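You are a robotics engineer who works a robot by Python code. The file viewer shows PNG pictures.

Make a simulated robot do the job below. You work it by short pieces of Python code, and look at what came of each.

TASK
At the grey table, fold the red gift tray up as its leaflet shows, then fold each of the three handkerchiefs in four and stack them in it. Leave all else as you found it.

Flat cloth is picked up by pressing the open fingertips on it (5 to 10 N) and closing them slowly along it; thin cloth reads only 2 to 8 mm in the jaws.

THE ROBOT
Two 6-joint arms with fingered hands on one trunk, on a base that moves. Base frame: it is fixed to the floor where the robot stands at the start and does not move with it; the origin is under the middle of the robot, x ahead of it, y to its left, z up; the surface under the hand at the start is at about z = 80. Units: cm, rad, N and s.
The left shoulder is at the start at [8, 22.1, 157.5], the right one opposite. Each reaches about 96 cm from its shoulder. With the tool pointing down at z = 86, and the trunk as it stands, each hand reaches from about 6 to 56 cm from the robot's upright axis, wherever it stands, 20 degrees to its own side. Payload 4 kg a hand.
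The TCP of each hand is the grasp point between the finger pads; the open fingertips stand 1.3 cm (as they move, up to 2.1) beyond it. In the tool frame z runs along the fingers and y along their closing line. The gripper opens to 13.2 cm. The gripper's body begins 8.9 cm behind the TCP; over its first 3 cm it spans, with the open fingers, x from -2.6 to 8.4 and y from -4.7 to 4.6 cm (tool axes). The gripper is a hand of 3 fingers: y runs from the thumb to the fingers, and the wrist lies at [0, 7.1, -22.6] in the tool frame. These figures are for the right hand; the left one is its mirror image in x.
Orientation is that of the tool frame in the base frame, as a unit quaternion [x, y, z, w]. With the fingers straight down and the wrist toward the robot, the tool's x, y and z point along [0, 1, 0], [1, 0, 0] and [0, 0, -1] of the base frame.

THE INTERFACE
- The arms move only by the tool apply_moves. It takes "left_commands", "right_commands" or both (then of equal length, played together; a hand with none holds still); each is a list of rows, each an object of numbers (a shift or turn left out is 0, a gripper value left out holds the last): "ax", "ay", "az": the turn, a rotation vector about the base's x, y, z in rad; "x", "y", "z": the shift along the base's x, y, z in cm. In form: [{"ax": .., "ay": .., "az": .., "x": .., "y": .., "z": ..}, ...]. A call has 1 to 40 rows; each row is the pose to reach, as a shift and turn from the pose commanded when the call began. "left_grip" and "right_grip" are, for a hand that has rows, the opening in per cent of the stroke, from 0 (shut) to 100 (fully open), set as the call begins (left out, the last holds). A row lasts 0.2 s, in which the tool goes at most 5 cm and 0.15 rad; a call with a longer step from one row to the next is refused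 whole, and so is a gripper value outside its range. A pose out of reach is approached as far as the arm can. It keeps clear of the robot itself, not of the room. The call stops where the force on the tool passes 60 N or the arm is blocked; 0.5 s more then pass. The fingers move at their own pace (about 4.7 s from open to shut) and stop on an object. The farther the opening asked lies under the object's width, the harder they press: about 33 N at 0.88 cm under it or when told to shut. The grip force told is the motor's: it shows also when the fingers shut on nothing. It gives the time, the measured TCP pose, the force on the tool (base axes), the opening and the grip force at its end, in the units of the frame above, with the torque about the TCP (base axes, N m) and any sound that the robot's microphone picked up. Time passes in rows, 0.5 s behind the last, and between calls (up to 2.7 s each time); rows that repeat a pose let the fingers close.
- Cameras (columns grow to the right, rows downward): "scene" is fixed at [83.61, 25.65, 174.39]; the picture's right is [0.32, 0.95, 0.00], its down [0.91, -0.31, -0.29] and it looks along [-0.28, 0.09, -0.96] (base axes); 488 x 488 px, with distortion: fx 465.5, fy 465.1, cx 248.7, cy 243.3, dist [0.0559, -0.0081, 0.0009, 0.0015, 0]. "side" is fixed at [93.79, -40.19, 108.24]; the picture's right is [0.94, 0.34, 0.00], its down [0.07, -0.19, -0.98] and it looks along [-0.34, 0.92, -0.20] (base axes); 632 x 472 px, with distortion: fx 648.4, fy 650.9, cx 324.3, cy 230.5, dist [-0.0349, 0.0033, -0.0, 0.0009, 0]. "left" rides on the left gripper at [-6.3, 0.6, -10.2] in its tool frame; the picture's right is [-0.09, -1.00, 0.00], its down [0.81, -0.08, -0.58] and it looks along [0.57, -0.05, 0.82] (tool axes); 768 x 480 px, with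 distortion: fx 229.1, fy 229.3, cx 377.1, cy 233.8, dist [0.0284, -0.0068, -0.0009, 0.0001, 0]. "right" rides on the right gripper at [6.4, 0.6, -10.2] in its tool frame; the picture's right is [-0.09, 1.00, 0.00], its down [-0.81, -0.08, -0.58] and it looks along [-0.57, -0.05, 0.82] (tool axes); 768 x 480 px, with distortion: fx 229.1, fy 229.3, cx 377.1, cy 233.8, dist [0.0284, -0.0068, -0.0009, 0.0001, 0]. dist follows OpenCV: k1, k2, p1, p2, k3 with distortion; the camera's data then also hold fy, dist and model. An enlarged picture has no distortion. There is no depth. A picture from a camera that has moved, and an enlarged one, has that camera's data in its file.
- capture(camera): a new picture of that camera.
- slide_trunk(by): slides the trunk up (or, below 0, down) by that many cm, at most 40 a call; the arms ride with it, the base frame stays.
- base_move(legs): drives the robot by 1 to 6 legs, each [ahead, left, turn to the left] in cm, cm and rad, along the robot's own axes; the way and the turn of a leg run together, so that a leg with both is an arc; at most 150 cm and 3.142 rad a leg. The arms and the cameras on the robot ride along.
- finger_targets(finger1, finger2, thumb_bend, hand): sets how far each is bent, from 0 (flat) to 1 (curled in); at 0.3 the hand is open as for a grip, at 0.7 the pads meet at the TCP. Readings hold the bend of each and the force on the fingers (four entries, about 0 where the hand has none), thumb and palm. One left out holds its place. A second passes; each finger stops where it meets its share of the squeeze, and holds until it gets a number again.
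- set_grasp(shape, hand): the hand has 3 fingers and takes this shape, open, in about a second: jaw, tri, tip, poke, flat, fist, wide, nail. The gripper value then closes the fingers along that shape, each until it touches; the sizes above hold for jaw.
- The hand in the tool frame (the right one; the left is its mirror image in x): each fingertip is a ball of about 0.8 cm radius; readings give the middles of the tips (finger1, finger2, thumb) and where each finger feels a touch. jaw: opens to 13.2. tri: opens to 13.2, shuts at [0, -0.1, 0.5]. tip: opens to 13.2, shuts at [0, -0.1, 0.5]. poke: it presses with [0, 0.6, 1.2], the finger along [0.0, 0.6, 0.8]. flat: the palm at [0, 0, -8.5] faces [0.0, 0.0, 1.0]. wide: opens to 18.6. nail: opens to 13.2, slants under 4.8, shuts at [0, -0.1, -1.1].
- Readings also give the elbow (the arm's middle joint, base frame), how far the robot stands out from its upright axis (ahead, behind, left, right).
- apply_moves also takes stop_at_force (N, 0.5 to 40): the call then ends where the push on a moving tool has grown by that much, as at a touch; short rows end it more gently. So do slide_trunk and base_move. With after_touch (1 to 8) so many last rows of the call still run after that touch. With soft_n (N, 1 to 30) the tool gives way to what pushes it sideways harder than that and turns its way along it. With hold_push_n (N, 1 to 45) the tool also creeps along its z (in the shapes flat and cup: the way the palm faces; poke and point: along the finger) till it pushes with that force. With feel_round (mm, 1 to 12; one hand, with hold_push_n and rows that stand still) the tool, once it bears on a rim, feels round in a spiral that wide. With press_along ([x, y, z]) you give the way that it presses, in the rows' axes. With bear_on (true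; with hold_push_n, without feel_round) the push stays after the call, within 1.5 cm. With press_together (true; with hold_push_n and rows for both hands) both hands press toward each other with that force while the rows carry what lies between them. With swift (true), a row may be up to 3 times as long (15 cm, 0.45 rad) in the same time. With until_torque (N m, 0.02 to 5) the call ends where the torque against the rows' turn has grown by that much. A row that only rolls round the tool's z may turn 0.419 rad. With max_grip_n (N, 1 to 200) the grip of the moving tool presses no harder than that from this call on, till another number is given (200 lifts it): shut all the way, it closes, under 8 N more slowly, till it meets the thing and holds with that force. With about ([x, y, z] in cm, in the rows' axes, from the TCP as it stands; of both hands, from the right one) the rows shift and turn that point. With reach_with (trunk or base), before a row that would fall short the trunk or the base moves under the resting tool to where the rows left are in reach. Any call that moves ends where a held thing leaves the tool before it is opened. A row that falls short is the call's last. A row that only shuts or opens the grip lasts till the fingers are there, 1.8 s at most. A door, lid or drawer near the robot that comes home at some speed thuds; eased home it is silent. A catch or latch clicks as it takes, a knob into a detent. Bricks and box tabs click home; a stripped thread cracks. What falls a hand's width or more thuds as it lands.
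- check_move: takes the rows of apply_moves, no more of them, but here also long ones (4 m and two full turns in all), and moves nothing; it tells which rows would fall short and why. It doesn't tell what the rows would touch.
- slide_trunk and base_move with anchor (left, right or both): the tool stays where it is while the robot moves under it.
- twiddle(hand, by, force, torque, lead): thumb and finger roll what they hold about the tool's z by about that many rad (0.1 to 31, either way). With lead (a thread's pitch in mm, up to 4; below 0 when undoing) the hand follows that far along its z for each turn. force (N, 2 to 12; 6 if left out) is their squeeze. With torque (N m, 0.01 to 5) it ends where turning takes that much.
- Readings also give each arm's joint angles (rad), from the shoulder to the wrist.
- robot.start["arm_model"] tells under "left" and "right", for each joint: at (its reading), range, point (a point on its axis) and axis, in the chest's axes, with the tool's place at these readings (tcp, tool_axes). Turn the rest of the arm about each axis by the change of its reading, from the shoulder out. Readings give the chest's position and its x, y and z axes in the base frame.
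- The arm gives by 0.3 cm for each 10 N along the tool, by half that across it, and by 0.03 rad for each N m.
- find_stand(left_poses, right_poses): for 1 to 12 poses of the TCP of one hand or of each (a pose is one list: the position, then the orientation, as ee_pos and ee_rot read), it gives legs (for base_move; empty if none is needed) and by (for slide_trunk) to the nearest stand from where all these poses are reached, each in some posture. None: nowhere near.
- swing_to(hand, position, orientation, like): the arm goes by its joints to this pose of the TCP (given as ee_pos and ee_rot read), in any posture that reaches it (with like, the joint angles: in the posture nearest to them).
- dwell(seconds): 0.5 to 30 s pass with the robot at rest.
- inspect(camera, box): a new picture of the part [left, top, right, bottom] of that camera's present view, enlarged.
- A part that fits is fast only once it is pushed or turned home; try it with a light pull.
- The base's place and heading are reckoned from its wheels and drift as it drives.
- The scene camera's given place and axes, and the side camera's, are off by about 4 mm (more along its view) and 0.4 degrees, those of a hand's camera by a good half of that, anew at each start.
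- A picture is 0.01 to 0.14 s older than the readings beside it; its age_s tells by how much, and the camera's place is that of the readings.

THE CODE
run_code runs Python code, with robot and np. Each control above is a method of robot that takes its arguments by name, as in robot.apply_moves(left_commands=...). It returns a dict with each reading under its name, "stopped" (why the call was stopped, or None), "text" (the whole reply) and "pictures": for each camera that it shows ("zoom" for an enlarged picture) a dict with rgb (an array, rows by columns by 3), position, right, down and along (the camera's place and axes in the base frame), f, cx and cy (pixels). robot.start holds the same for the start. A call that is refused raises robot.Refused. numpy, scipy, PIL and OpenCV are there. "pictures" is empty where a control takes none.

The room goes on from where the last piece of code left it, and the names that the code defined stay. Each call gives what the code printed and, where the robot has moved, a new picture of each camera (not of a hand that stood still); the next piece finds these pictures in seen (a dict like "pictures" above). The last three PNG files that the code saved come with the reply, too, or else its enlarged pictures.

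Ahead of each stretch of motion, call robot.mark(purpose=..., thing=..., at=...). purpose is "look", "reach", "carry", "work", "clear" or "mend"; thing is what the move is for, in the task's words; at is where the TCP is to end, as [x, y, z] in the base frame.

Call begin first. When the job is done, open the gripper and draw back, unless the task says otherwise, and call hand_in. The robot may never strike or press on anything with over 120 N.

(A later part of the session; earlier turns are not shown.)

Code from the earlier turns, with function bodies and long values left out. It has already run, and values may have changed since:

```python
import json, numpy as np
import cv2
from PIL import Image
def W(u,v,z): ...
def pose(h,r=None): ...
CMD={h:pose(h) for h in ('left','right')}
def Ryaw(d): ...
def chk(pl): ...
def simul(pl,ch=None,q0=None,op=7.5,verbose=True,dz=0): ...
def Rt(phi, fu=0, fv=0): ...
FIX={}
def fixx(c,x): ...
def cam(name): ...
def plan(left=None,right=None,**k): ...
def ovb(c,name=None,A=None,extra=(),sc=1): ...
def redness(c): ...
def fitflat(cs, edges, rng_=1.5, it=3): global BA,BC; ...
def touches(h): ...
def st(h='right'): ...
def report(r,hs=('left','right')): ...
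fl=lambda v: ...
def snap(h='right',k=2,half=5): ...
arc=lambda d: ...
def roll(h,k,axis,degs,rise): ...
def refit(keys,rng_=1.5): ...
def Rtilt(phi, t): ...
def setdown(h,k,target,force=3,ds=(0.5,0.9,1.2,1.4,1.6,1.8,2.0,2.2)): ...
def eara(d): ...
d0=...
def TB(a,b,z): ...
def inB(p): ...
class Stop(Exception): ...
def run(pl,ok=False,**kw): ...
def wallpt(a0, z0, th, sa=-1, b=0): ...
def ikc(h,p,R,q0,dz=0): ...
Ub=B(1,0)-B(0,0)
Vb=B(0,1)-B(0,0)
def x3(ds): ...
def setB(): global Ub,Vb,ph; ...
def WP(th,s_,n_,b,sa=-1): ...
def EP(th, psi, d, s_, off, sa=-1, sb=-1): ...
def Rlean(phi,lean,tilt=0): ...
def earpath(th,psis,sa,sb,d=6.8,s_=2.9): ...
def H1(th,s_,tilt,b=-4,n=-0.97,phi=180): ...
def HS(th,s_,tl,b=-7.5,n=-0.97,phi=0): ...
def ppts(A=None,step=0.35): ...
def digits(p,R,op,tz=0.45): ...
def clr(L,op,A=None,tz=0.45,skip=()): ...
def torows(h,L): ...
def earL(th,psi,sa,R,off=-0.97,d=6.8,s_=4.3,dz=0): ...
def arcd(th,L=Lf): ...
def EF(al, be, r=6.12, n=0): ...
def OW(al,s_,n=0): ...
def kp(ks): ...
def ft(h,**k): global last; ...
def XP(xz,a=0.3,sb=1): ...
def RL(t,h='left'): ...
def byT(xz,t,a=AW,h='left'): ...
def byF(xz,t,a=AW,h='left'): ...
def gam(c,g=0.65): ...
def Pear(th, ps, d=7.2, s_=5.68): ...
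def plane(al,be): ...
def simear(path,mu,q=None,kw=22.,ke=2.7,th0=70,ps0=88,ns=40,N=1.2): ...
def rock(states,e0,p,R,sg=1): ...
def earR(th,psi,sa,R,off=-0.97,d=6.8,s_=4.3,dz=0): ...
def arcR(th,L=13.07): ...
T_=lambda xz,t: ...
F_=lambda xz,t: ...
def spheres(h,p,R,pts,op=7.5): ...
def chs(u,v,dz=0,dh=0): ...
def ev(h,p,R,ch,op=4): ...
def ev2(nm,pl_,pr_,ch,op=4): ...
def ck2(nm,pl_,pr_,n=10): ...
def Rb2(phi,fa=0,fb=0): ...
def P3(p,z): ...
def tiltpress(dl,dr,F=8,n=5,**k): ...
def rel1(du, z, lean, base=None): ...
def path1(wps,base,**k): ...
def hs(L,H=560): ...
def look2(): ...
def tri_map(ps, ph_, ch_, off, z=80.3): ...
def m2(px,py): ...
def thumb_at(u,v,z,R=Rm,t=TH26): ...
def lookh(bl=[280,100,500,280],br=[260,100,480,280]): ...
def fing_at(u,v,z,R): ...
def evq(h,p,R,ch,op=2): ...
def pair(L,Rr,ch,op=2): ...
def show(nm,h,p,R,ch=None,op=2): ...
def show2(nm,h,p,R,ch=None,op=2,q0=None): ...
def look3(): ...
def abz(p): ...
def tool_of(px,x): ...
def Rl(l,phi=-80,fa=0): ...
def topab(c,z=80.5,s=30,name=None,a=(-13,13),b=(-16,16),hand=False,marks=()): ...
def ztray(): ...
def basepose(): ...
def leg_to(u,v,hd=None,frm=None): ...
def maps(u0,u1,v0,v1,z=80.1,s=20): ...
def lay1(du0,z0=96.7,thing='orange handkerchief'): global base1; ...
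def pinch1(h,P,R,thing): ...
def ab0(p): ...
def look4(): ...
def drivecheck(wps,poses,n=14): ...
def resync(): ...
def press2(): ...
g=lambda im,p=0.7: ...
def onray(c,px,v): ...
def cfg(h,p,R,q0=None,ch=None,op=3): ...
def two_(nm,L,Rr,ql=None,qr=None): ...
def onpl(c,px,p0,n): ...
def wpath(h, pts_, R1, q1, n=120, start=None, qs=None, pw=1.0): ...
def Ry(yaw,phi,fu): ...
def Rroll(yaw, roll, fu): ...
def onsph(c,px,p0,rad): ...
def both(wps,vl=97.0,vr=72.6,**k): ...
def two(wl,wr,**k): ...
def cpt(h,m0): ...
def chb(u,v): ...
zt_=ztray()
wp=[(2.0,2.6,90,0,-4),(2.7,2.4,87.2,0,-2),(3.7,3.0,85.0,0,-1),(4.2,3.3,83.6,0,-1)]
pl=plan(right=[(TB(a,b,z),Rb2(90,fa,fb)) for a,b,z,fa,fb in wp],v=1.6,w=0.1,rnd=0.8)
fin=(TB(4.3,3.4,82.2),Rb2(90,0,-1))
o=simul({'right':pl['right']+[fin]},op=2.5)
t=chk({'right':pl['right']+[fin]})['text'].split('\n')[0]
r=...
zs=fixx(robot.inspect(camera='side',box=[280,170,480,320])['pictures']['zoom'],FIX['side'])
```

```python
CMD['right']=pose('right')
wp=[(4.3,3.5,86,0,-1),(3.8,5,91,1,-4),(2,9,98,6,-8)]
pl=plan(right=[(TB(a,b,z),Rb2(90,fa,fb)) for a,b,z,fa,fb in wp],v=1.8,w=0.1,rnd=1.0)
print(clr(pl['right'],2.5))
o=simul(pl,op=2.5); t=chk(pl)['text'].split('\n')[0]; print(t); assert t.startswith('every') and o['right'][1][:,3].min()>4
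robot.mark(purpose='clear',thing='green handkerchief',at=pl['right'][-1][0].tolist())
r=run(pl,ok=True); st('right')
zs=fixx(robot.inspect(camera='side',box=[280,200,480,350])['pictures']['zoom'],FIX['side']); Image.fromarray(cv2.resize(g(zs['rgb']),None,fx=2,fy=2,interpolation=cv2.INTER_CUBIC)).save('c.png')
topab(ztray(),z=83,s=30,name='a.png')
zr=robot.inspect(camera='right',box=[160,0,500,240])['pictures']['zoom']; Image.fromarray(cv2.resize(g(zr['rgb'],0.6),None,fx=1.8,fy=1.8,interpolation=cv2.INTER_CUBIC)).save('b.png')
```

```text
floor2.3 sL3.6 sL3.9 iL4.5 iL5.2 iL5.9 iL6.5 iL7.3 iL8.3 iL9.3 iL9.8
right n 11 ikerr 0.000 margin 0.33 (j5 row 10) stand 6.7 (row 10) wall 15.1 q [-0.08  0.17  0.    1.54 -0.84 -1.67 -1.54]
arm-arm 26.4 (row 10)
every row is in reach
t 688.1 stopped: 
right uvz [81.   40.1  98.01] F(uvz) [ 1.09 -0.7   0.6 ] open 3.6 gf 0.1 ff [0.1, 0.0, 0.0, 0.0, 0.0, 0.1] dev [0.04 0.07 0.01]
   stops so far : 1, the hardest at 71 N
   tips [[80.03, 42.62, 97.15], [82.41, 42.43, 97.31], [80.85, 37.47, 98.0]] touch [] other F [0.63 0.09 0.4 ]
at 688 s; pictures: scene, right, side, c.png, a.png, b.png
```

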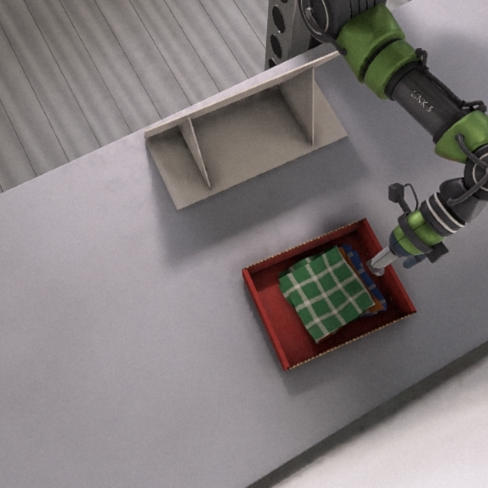

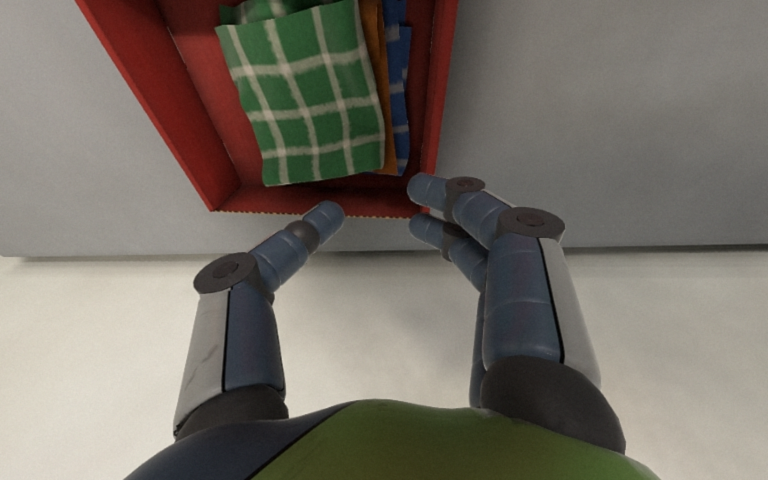

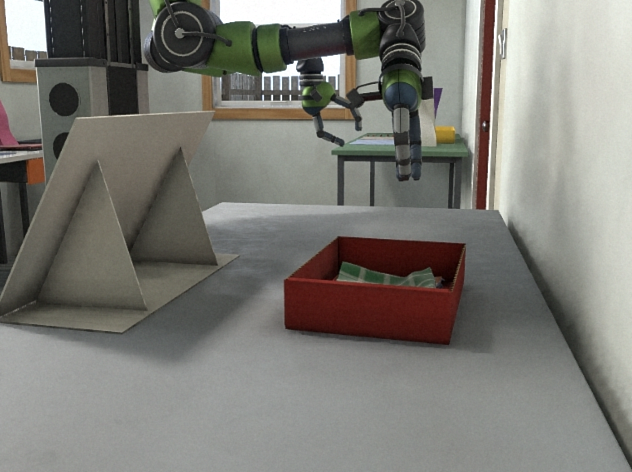

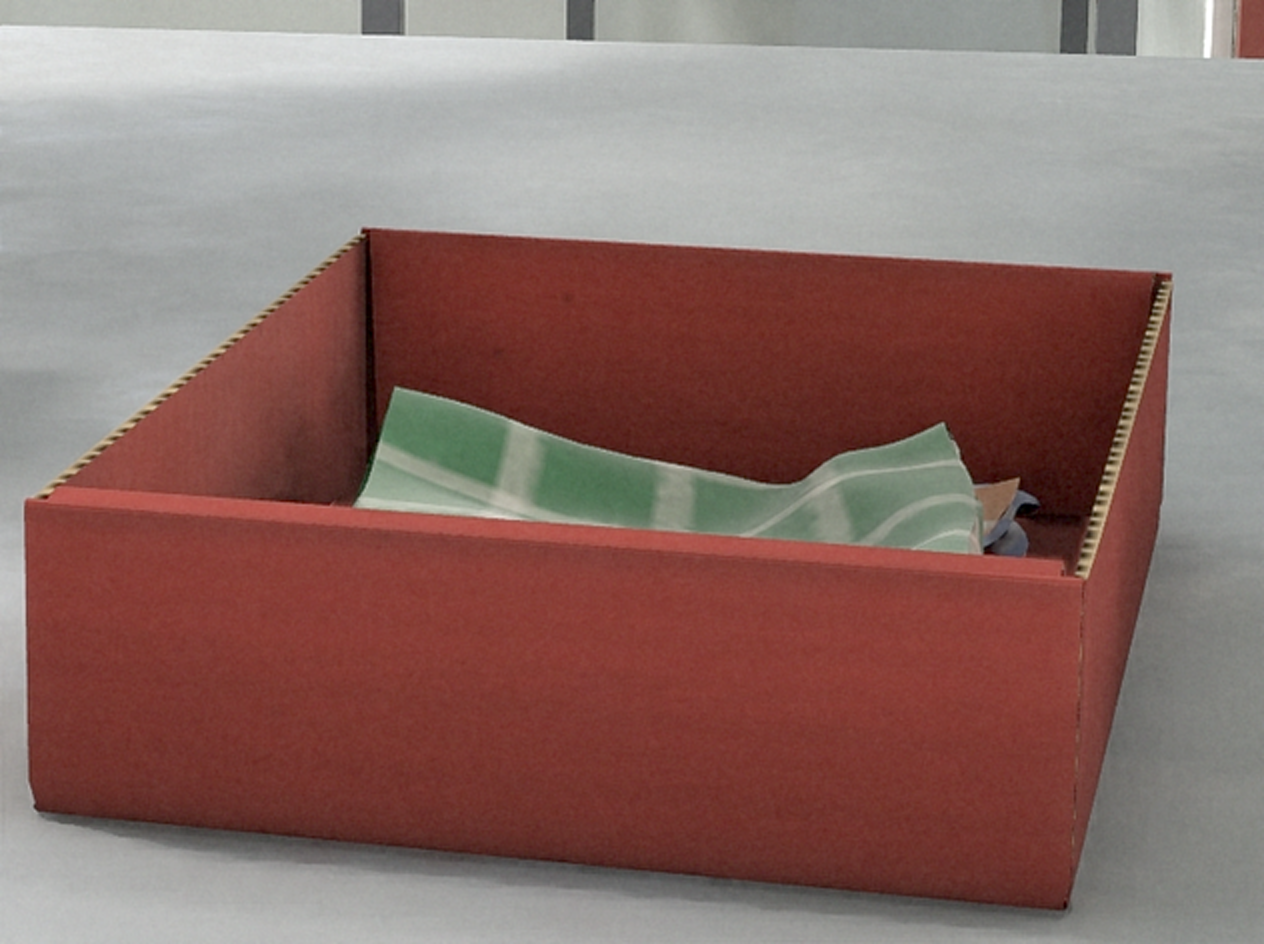

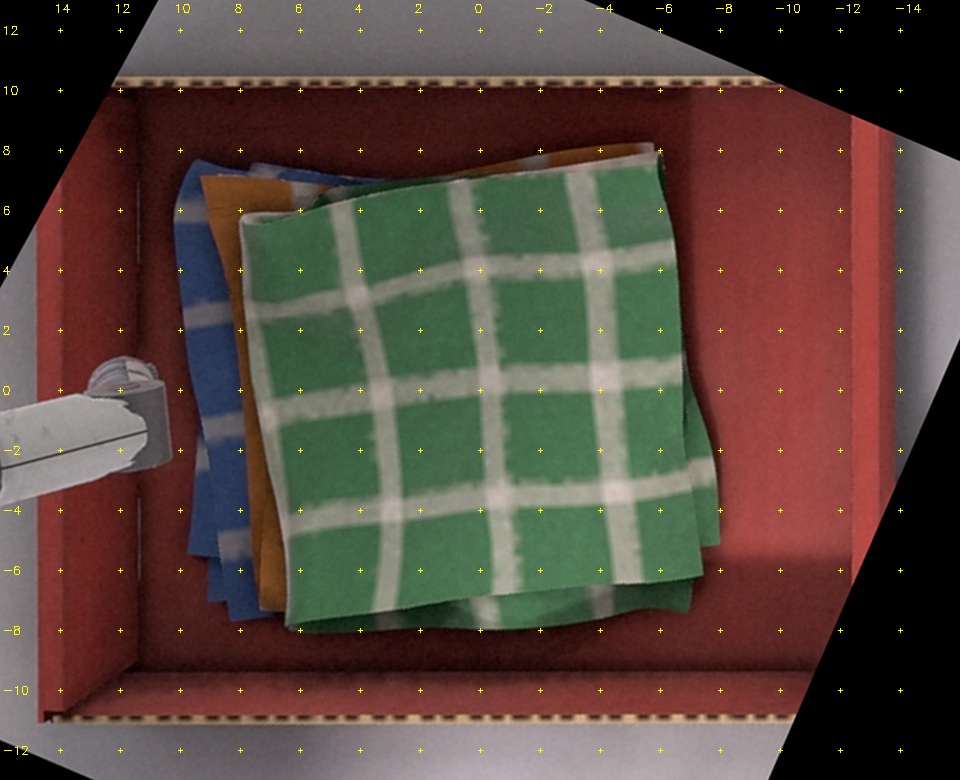

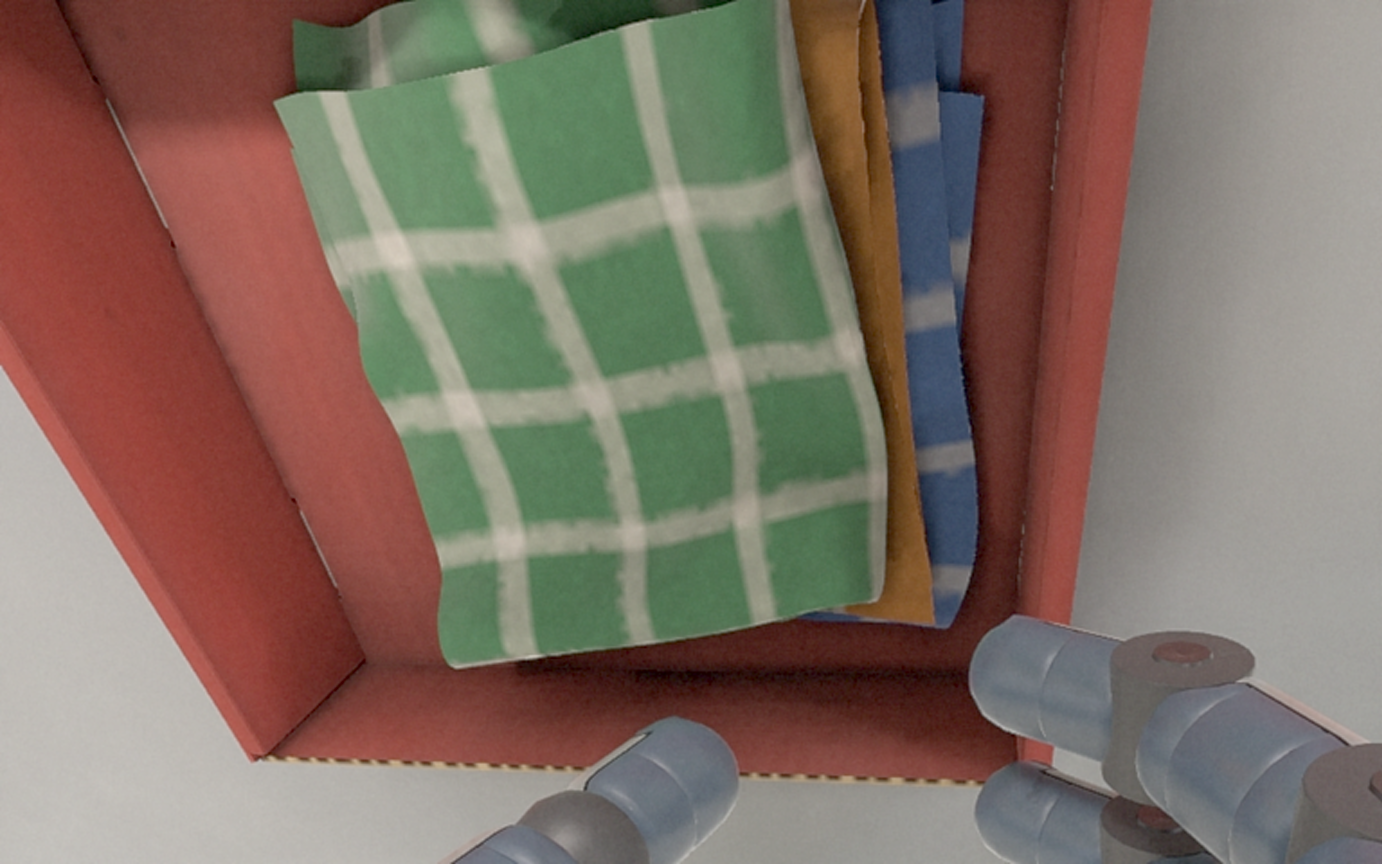

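```python
pl=plan(right=[(W(77,50,104),Rt(86,17,-8)),(W(70,64,107),Rt(84,30,-4))],v=2.2,w=0.1,rnd=2.5)
o=simul(pl,op=7.5); t=chk(pl)['text'].split('\n')[0]; print(t); assert t.startswith('every') and o['right'][1][:,3].min()>4 and o['dm']>4
robot.mark(purpose='clear',thing='red gift tray',at=pl['right'][-1][0].tolist())
r=run(pl,ok=True,right_grip=100)
zt_=ztray(); Image.fromarray(cv2.resize(g(zt_['rgb'],0.65),None,fx=2.2,fy=2.2,interpolation=cv2.INTER_CUBIC)).save('a.png')
s0=robot.start['pictures']['scene']['rgb']; s1=cam('scene')['rgb']; d0=robot.start['pictures']['side']['rgb']; d1=cam('side')['rgb']
Image.fromarray(np.vstack([cv2.resize(np.hstack([s0,s1]),(1264,632)),np.hstack([d0,d1])])).save('b.png')
```

```text
right n 15 ikerr 0.000 margin -0.04 (j5 row 14) stand 6.1 (row 2) wall 18.9 q [-0.82 -0.08  0.    2.03 -0.95 -2.05 -0.97]
arm-arm 21.6 (row 14)
right hand would fall short: row 14, 15 (row 14: joint 5 at its end (1 is at the shoulder); short by 0.9 cm and 0.017 rad; no clear posture reaches the last pose from here; it does with the base 0.0 cm ahead and 10.0 to the left; it does with the tool turned by [0.227, 0.035, 0.122] rad about the base axes; with reach_with the robot looks for a place from which the rows are in reach)
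Traceback (most recent call last):
  File "code290", line 3, in <module>
    o=simul(pl,op=7.5); t=chk(pl)['text'].split('\n')[0]; print(t); assert t.startswith('every') and o['right'][1][:,3].min()>4 and o['dm']>4
                                                                           ^^^^^^^^^^^^^^^^^^^^^^^^^^^^^^^^^^^^^^^^^^^^^^^^^^^^^^^^^^^^^^^^^^
AssertionError
at 688 s; pictures: scene, side
```

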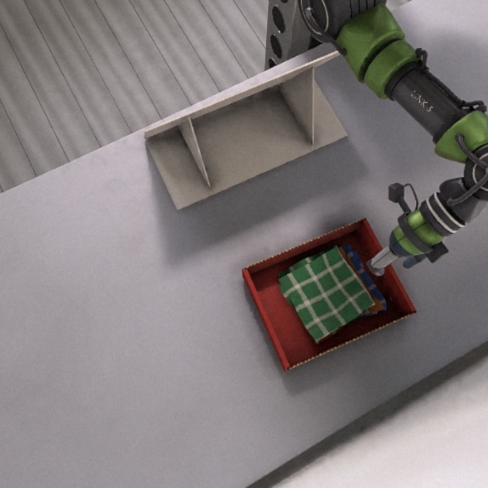

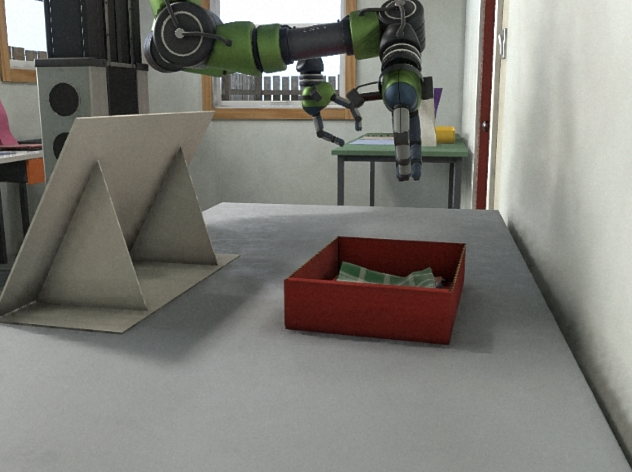

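```python
pl=plan(right=[(W(77,50,104),Rt(87,21,-8)),(W(71,63,106),Rt(87,37,-5))],v=2.2,w=0.1,rnd=2.5)
o=simul(pl,op=7.5); t=chk(pl)['text'].split('\n')[0]; print(t); assert t.startswith('every') and o['right'][1][:,3].min()>4 and o['dm']>4
robot.mark(purpose='clear',thing='red gift tray',at=pl['right'][-1][0].tolist())
r=run(pl,ok=True,right_grip=100)
zt_=ztray(); Image.fromarray(cv2.resize(g(zt_['rgb'],0.65),None,fx=2.2,fy=2.2,interpolation=cv2.INTER_CUBIC)).save('a.png')
s0=robot.start['pictures']['scene']['rgb']; s1=cam('scene')['rgb']; d0=robot.start['pictures']['side']['rgb']; d1=cam('side')['rgb']
Image.fromarray(np.vstack([cv2.resize(np.hstack([s0,s1]),(1264,632)),np.hstack([d0,d1])])).save('b.png')
```

```text
right n 14 ikerr 0.000 margin 0.09 (j5 row 13) stand 6.0 (row 3) wall 19.0 q [-0.84 -0.14  0.    2.01 -1.02 -1.92 -0.89]
arm-arm 21.0 (row 13)
every row is in reach
t 691.5 stopped: 
right uvz [ 71.05  63.05 106.02] F(uvz) [ 0.84 -0.96  1.6 ] open 13.18 gf 0.0 ff [0.0, 0.0, 0.0, 0.0, 0.0, 0.0] dev [0.05 0.05 0.02]
   stops so far : 1, the hardest at 71 N
at 691 s; pictures: scene, right, side, a.png, b.png
```

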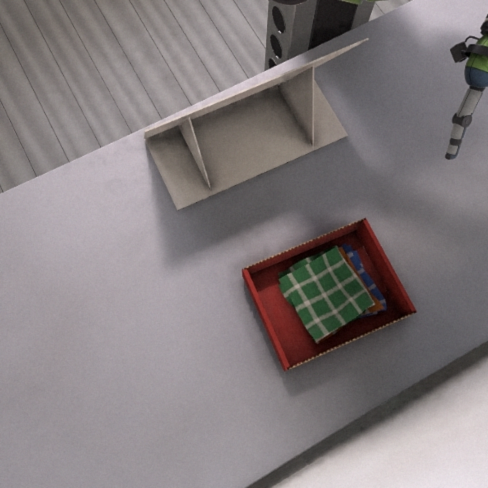

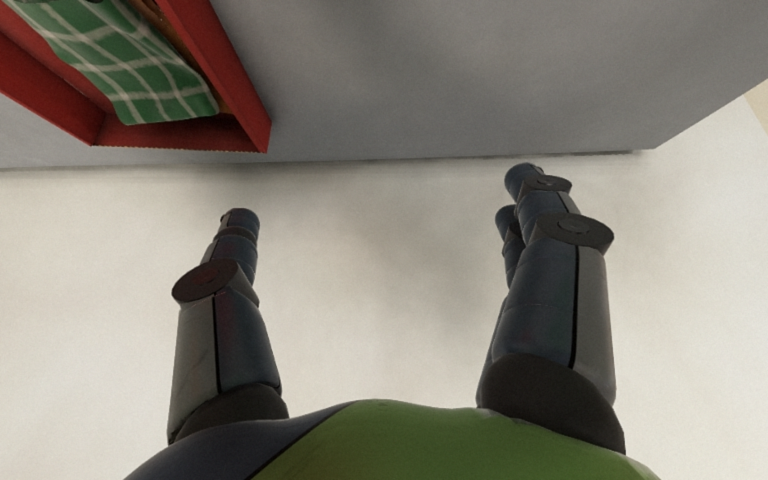

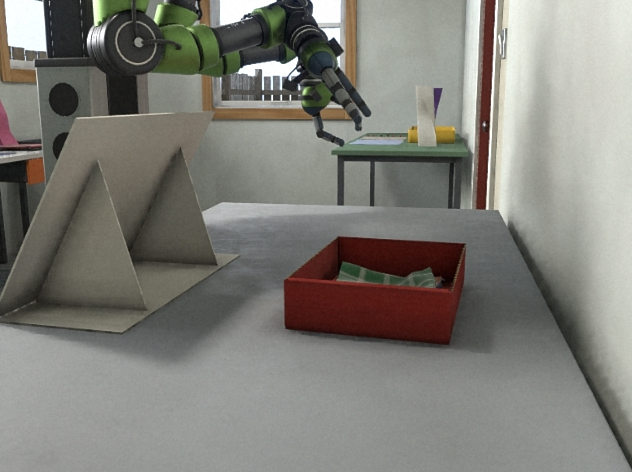

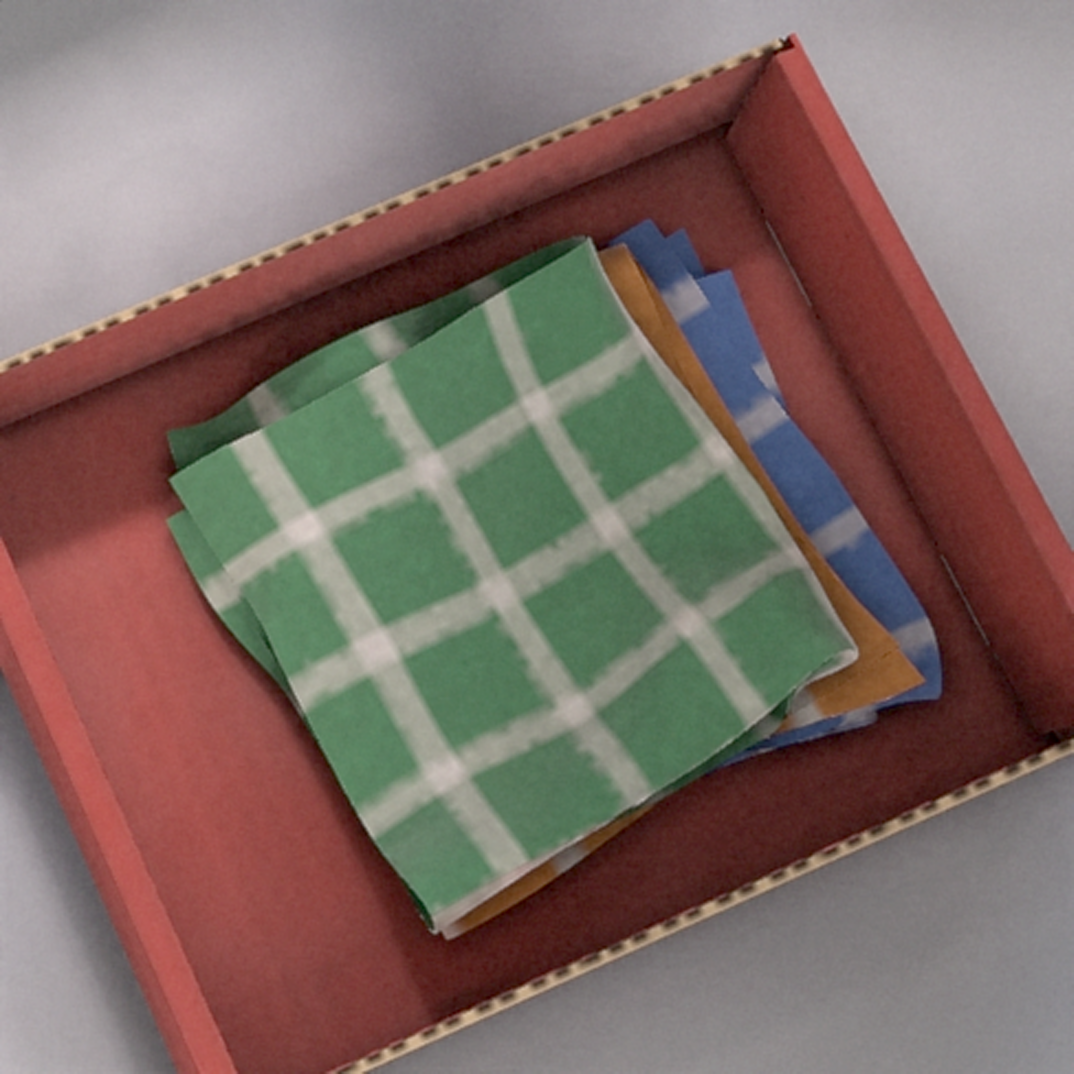

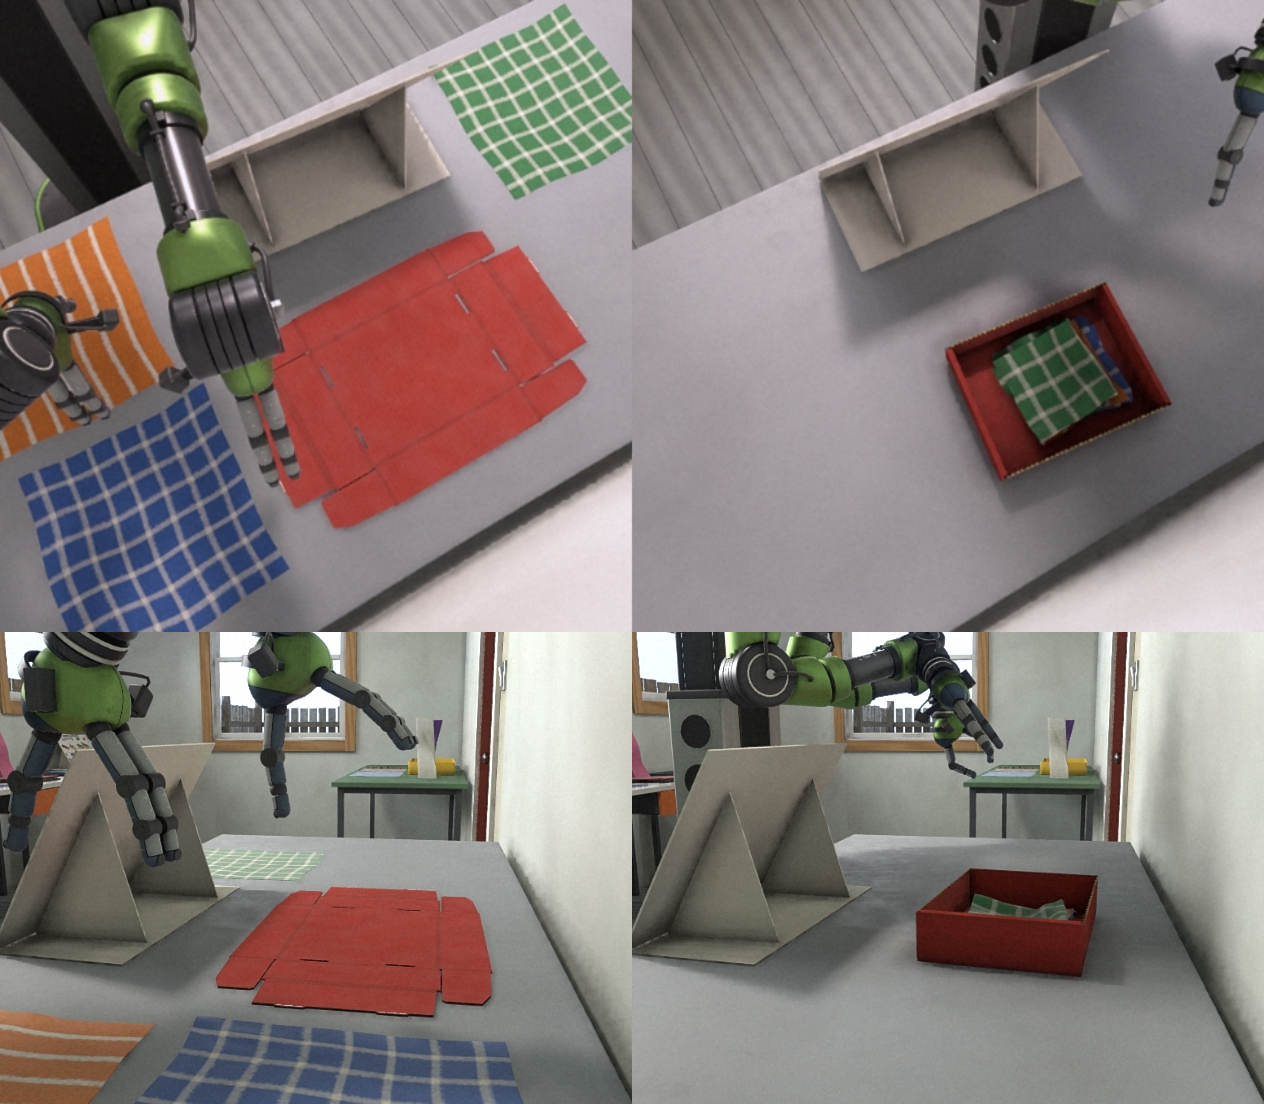

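Request:
hand_in()

```text
Handed in.
```

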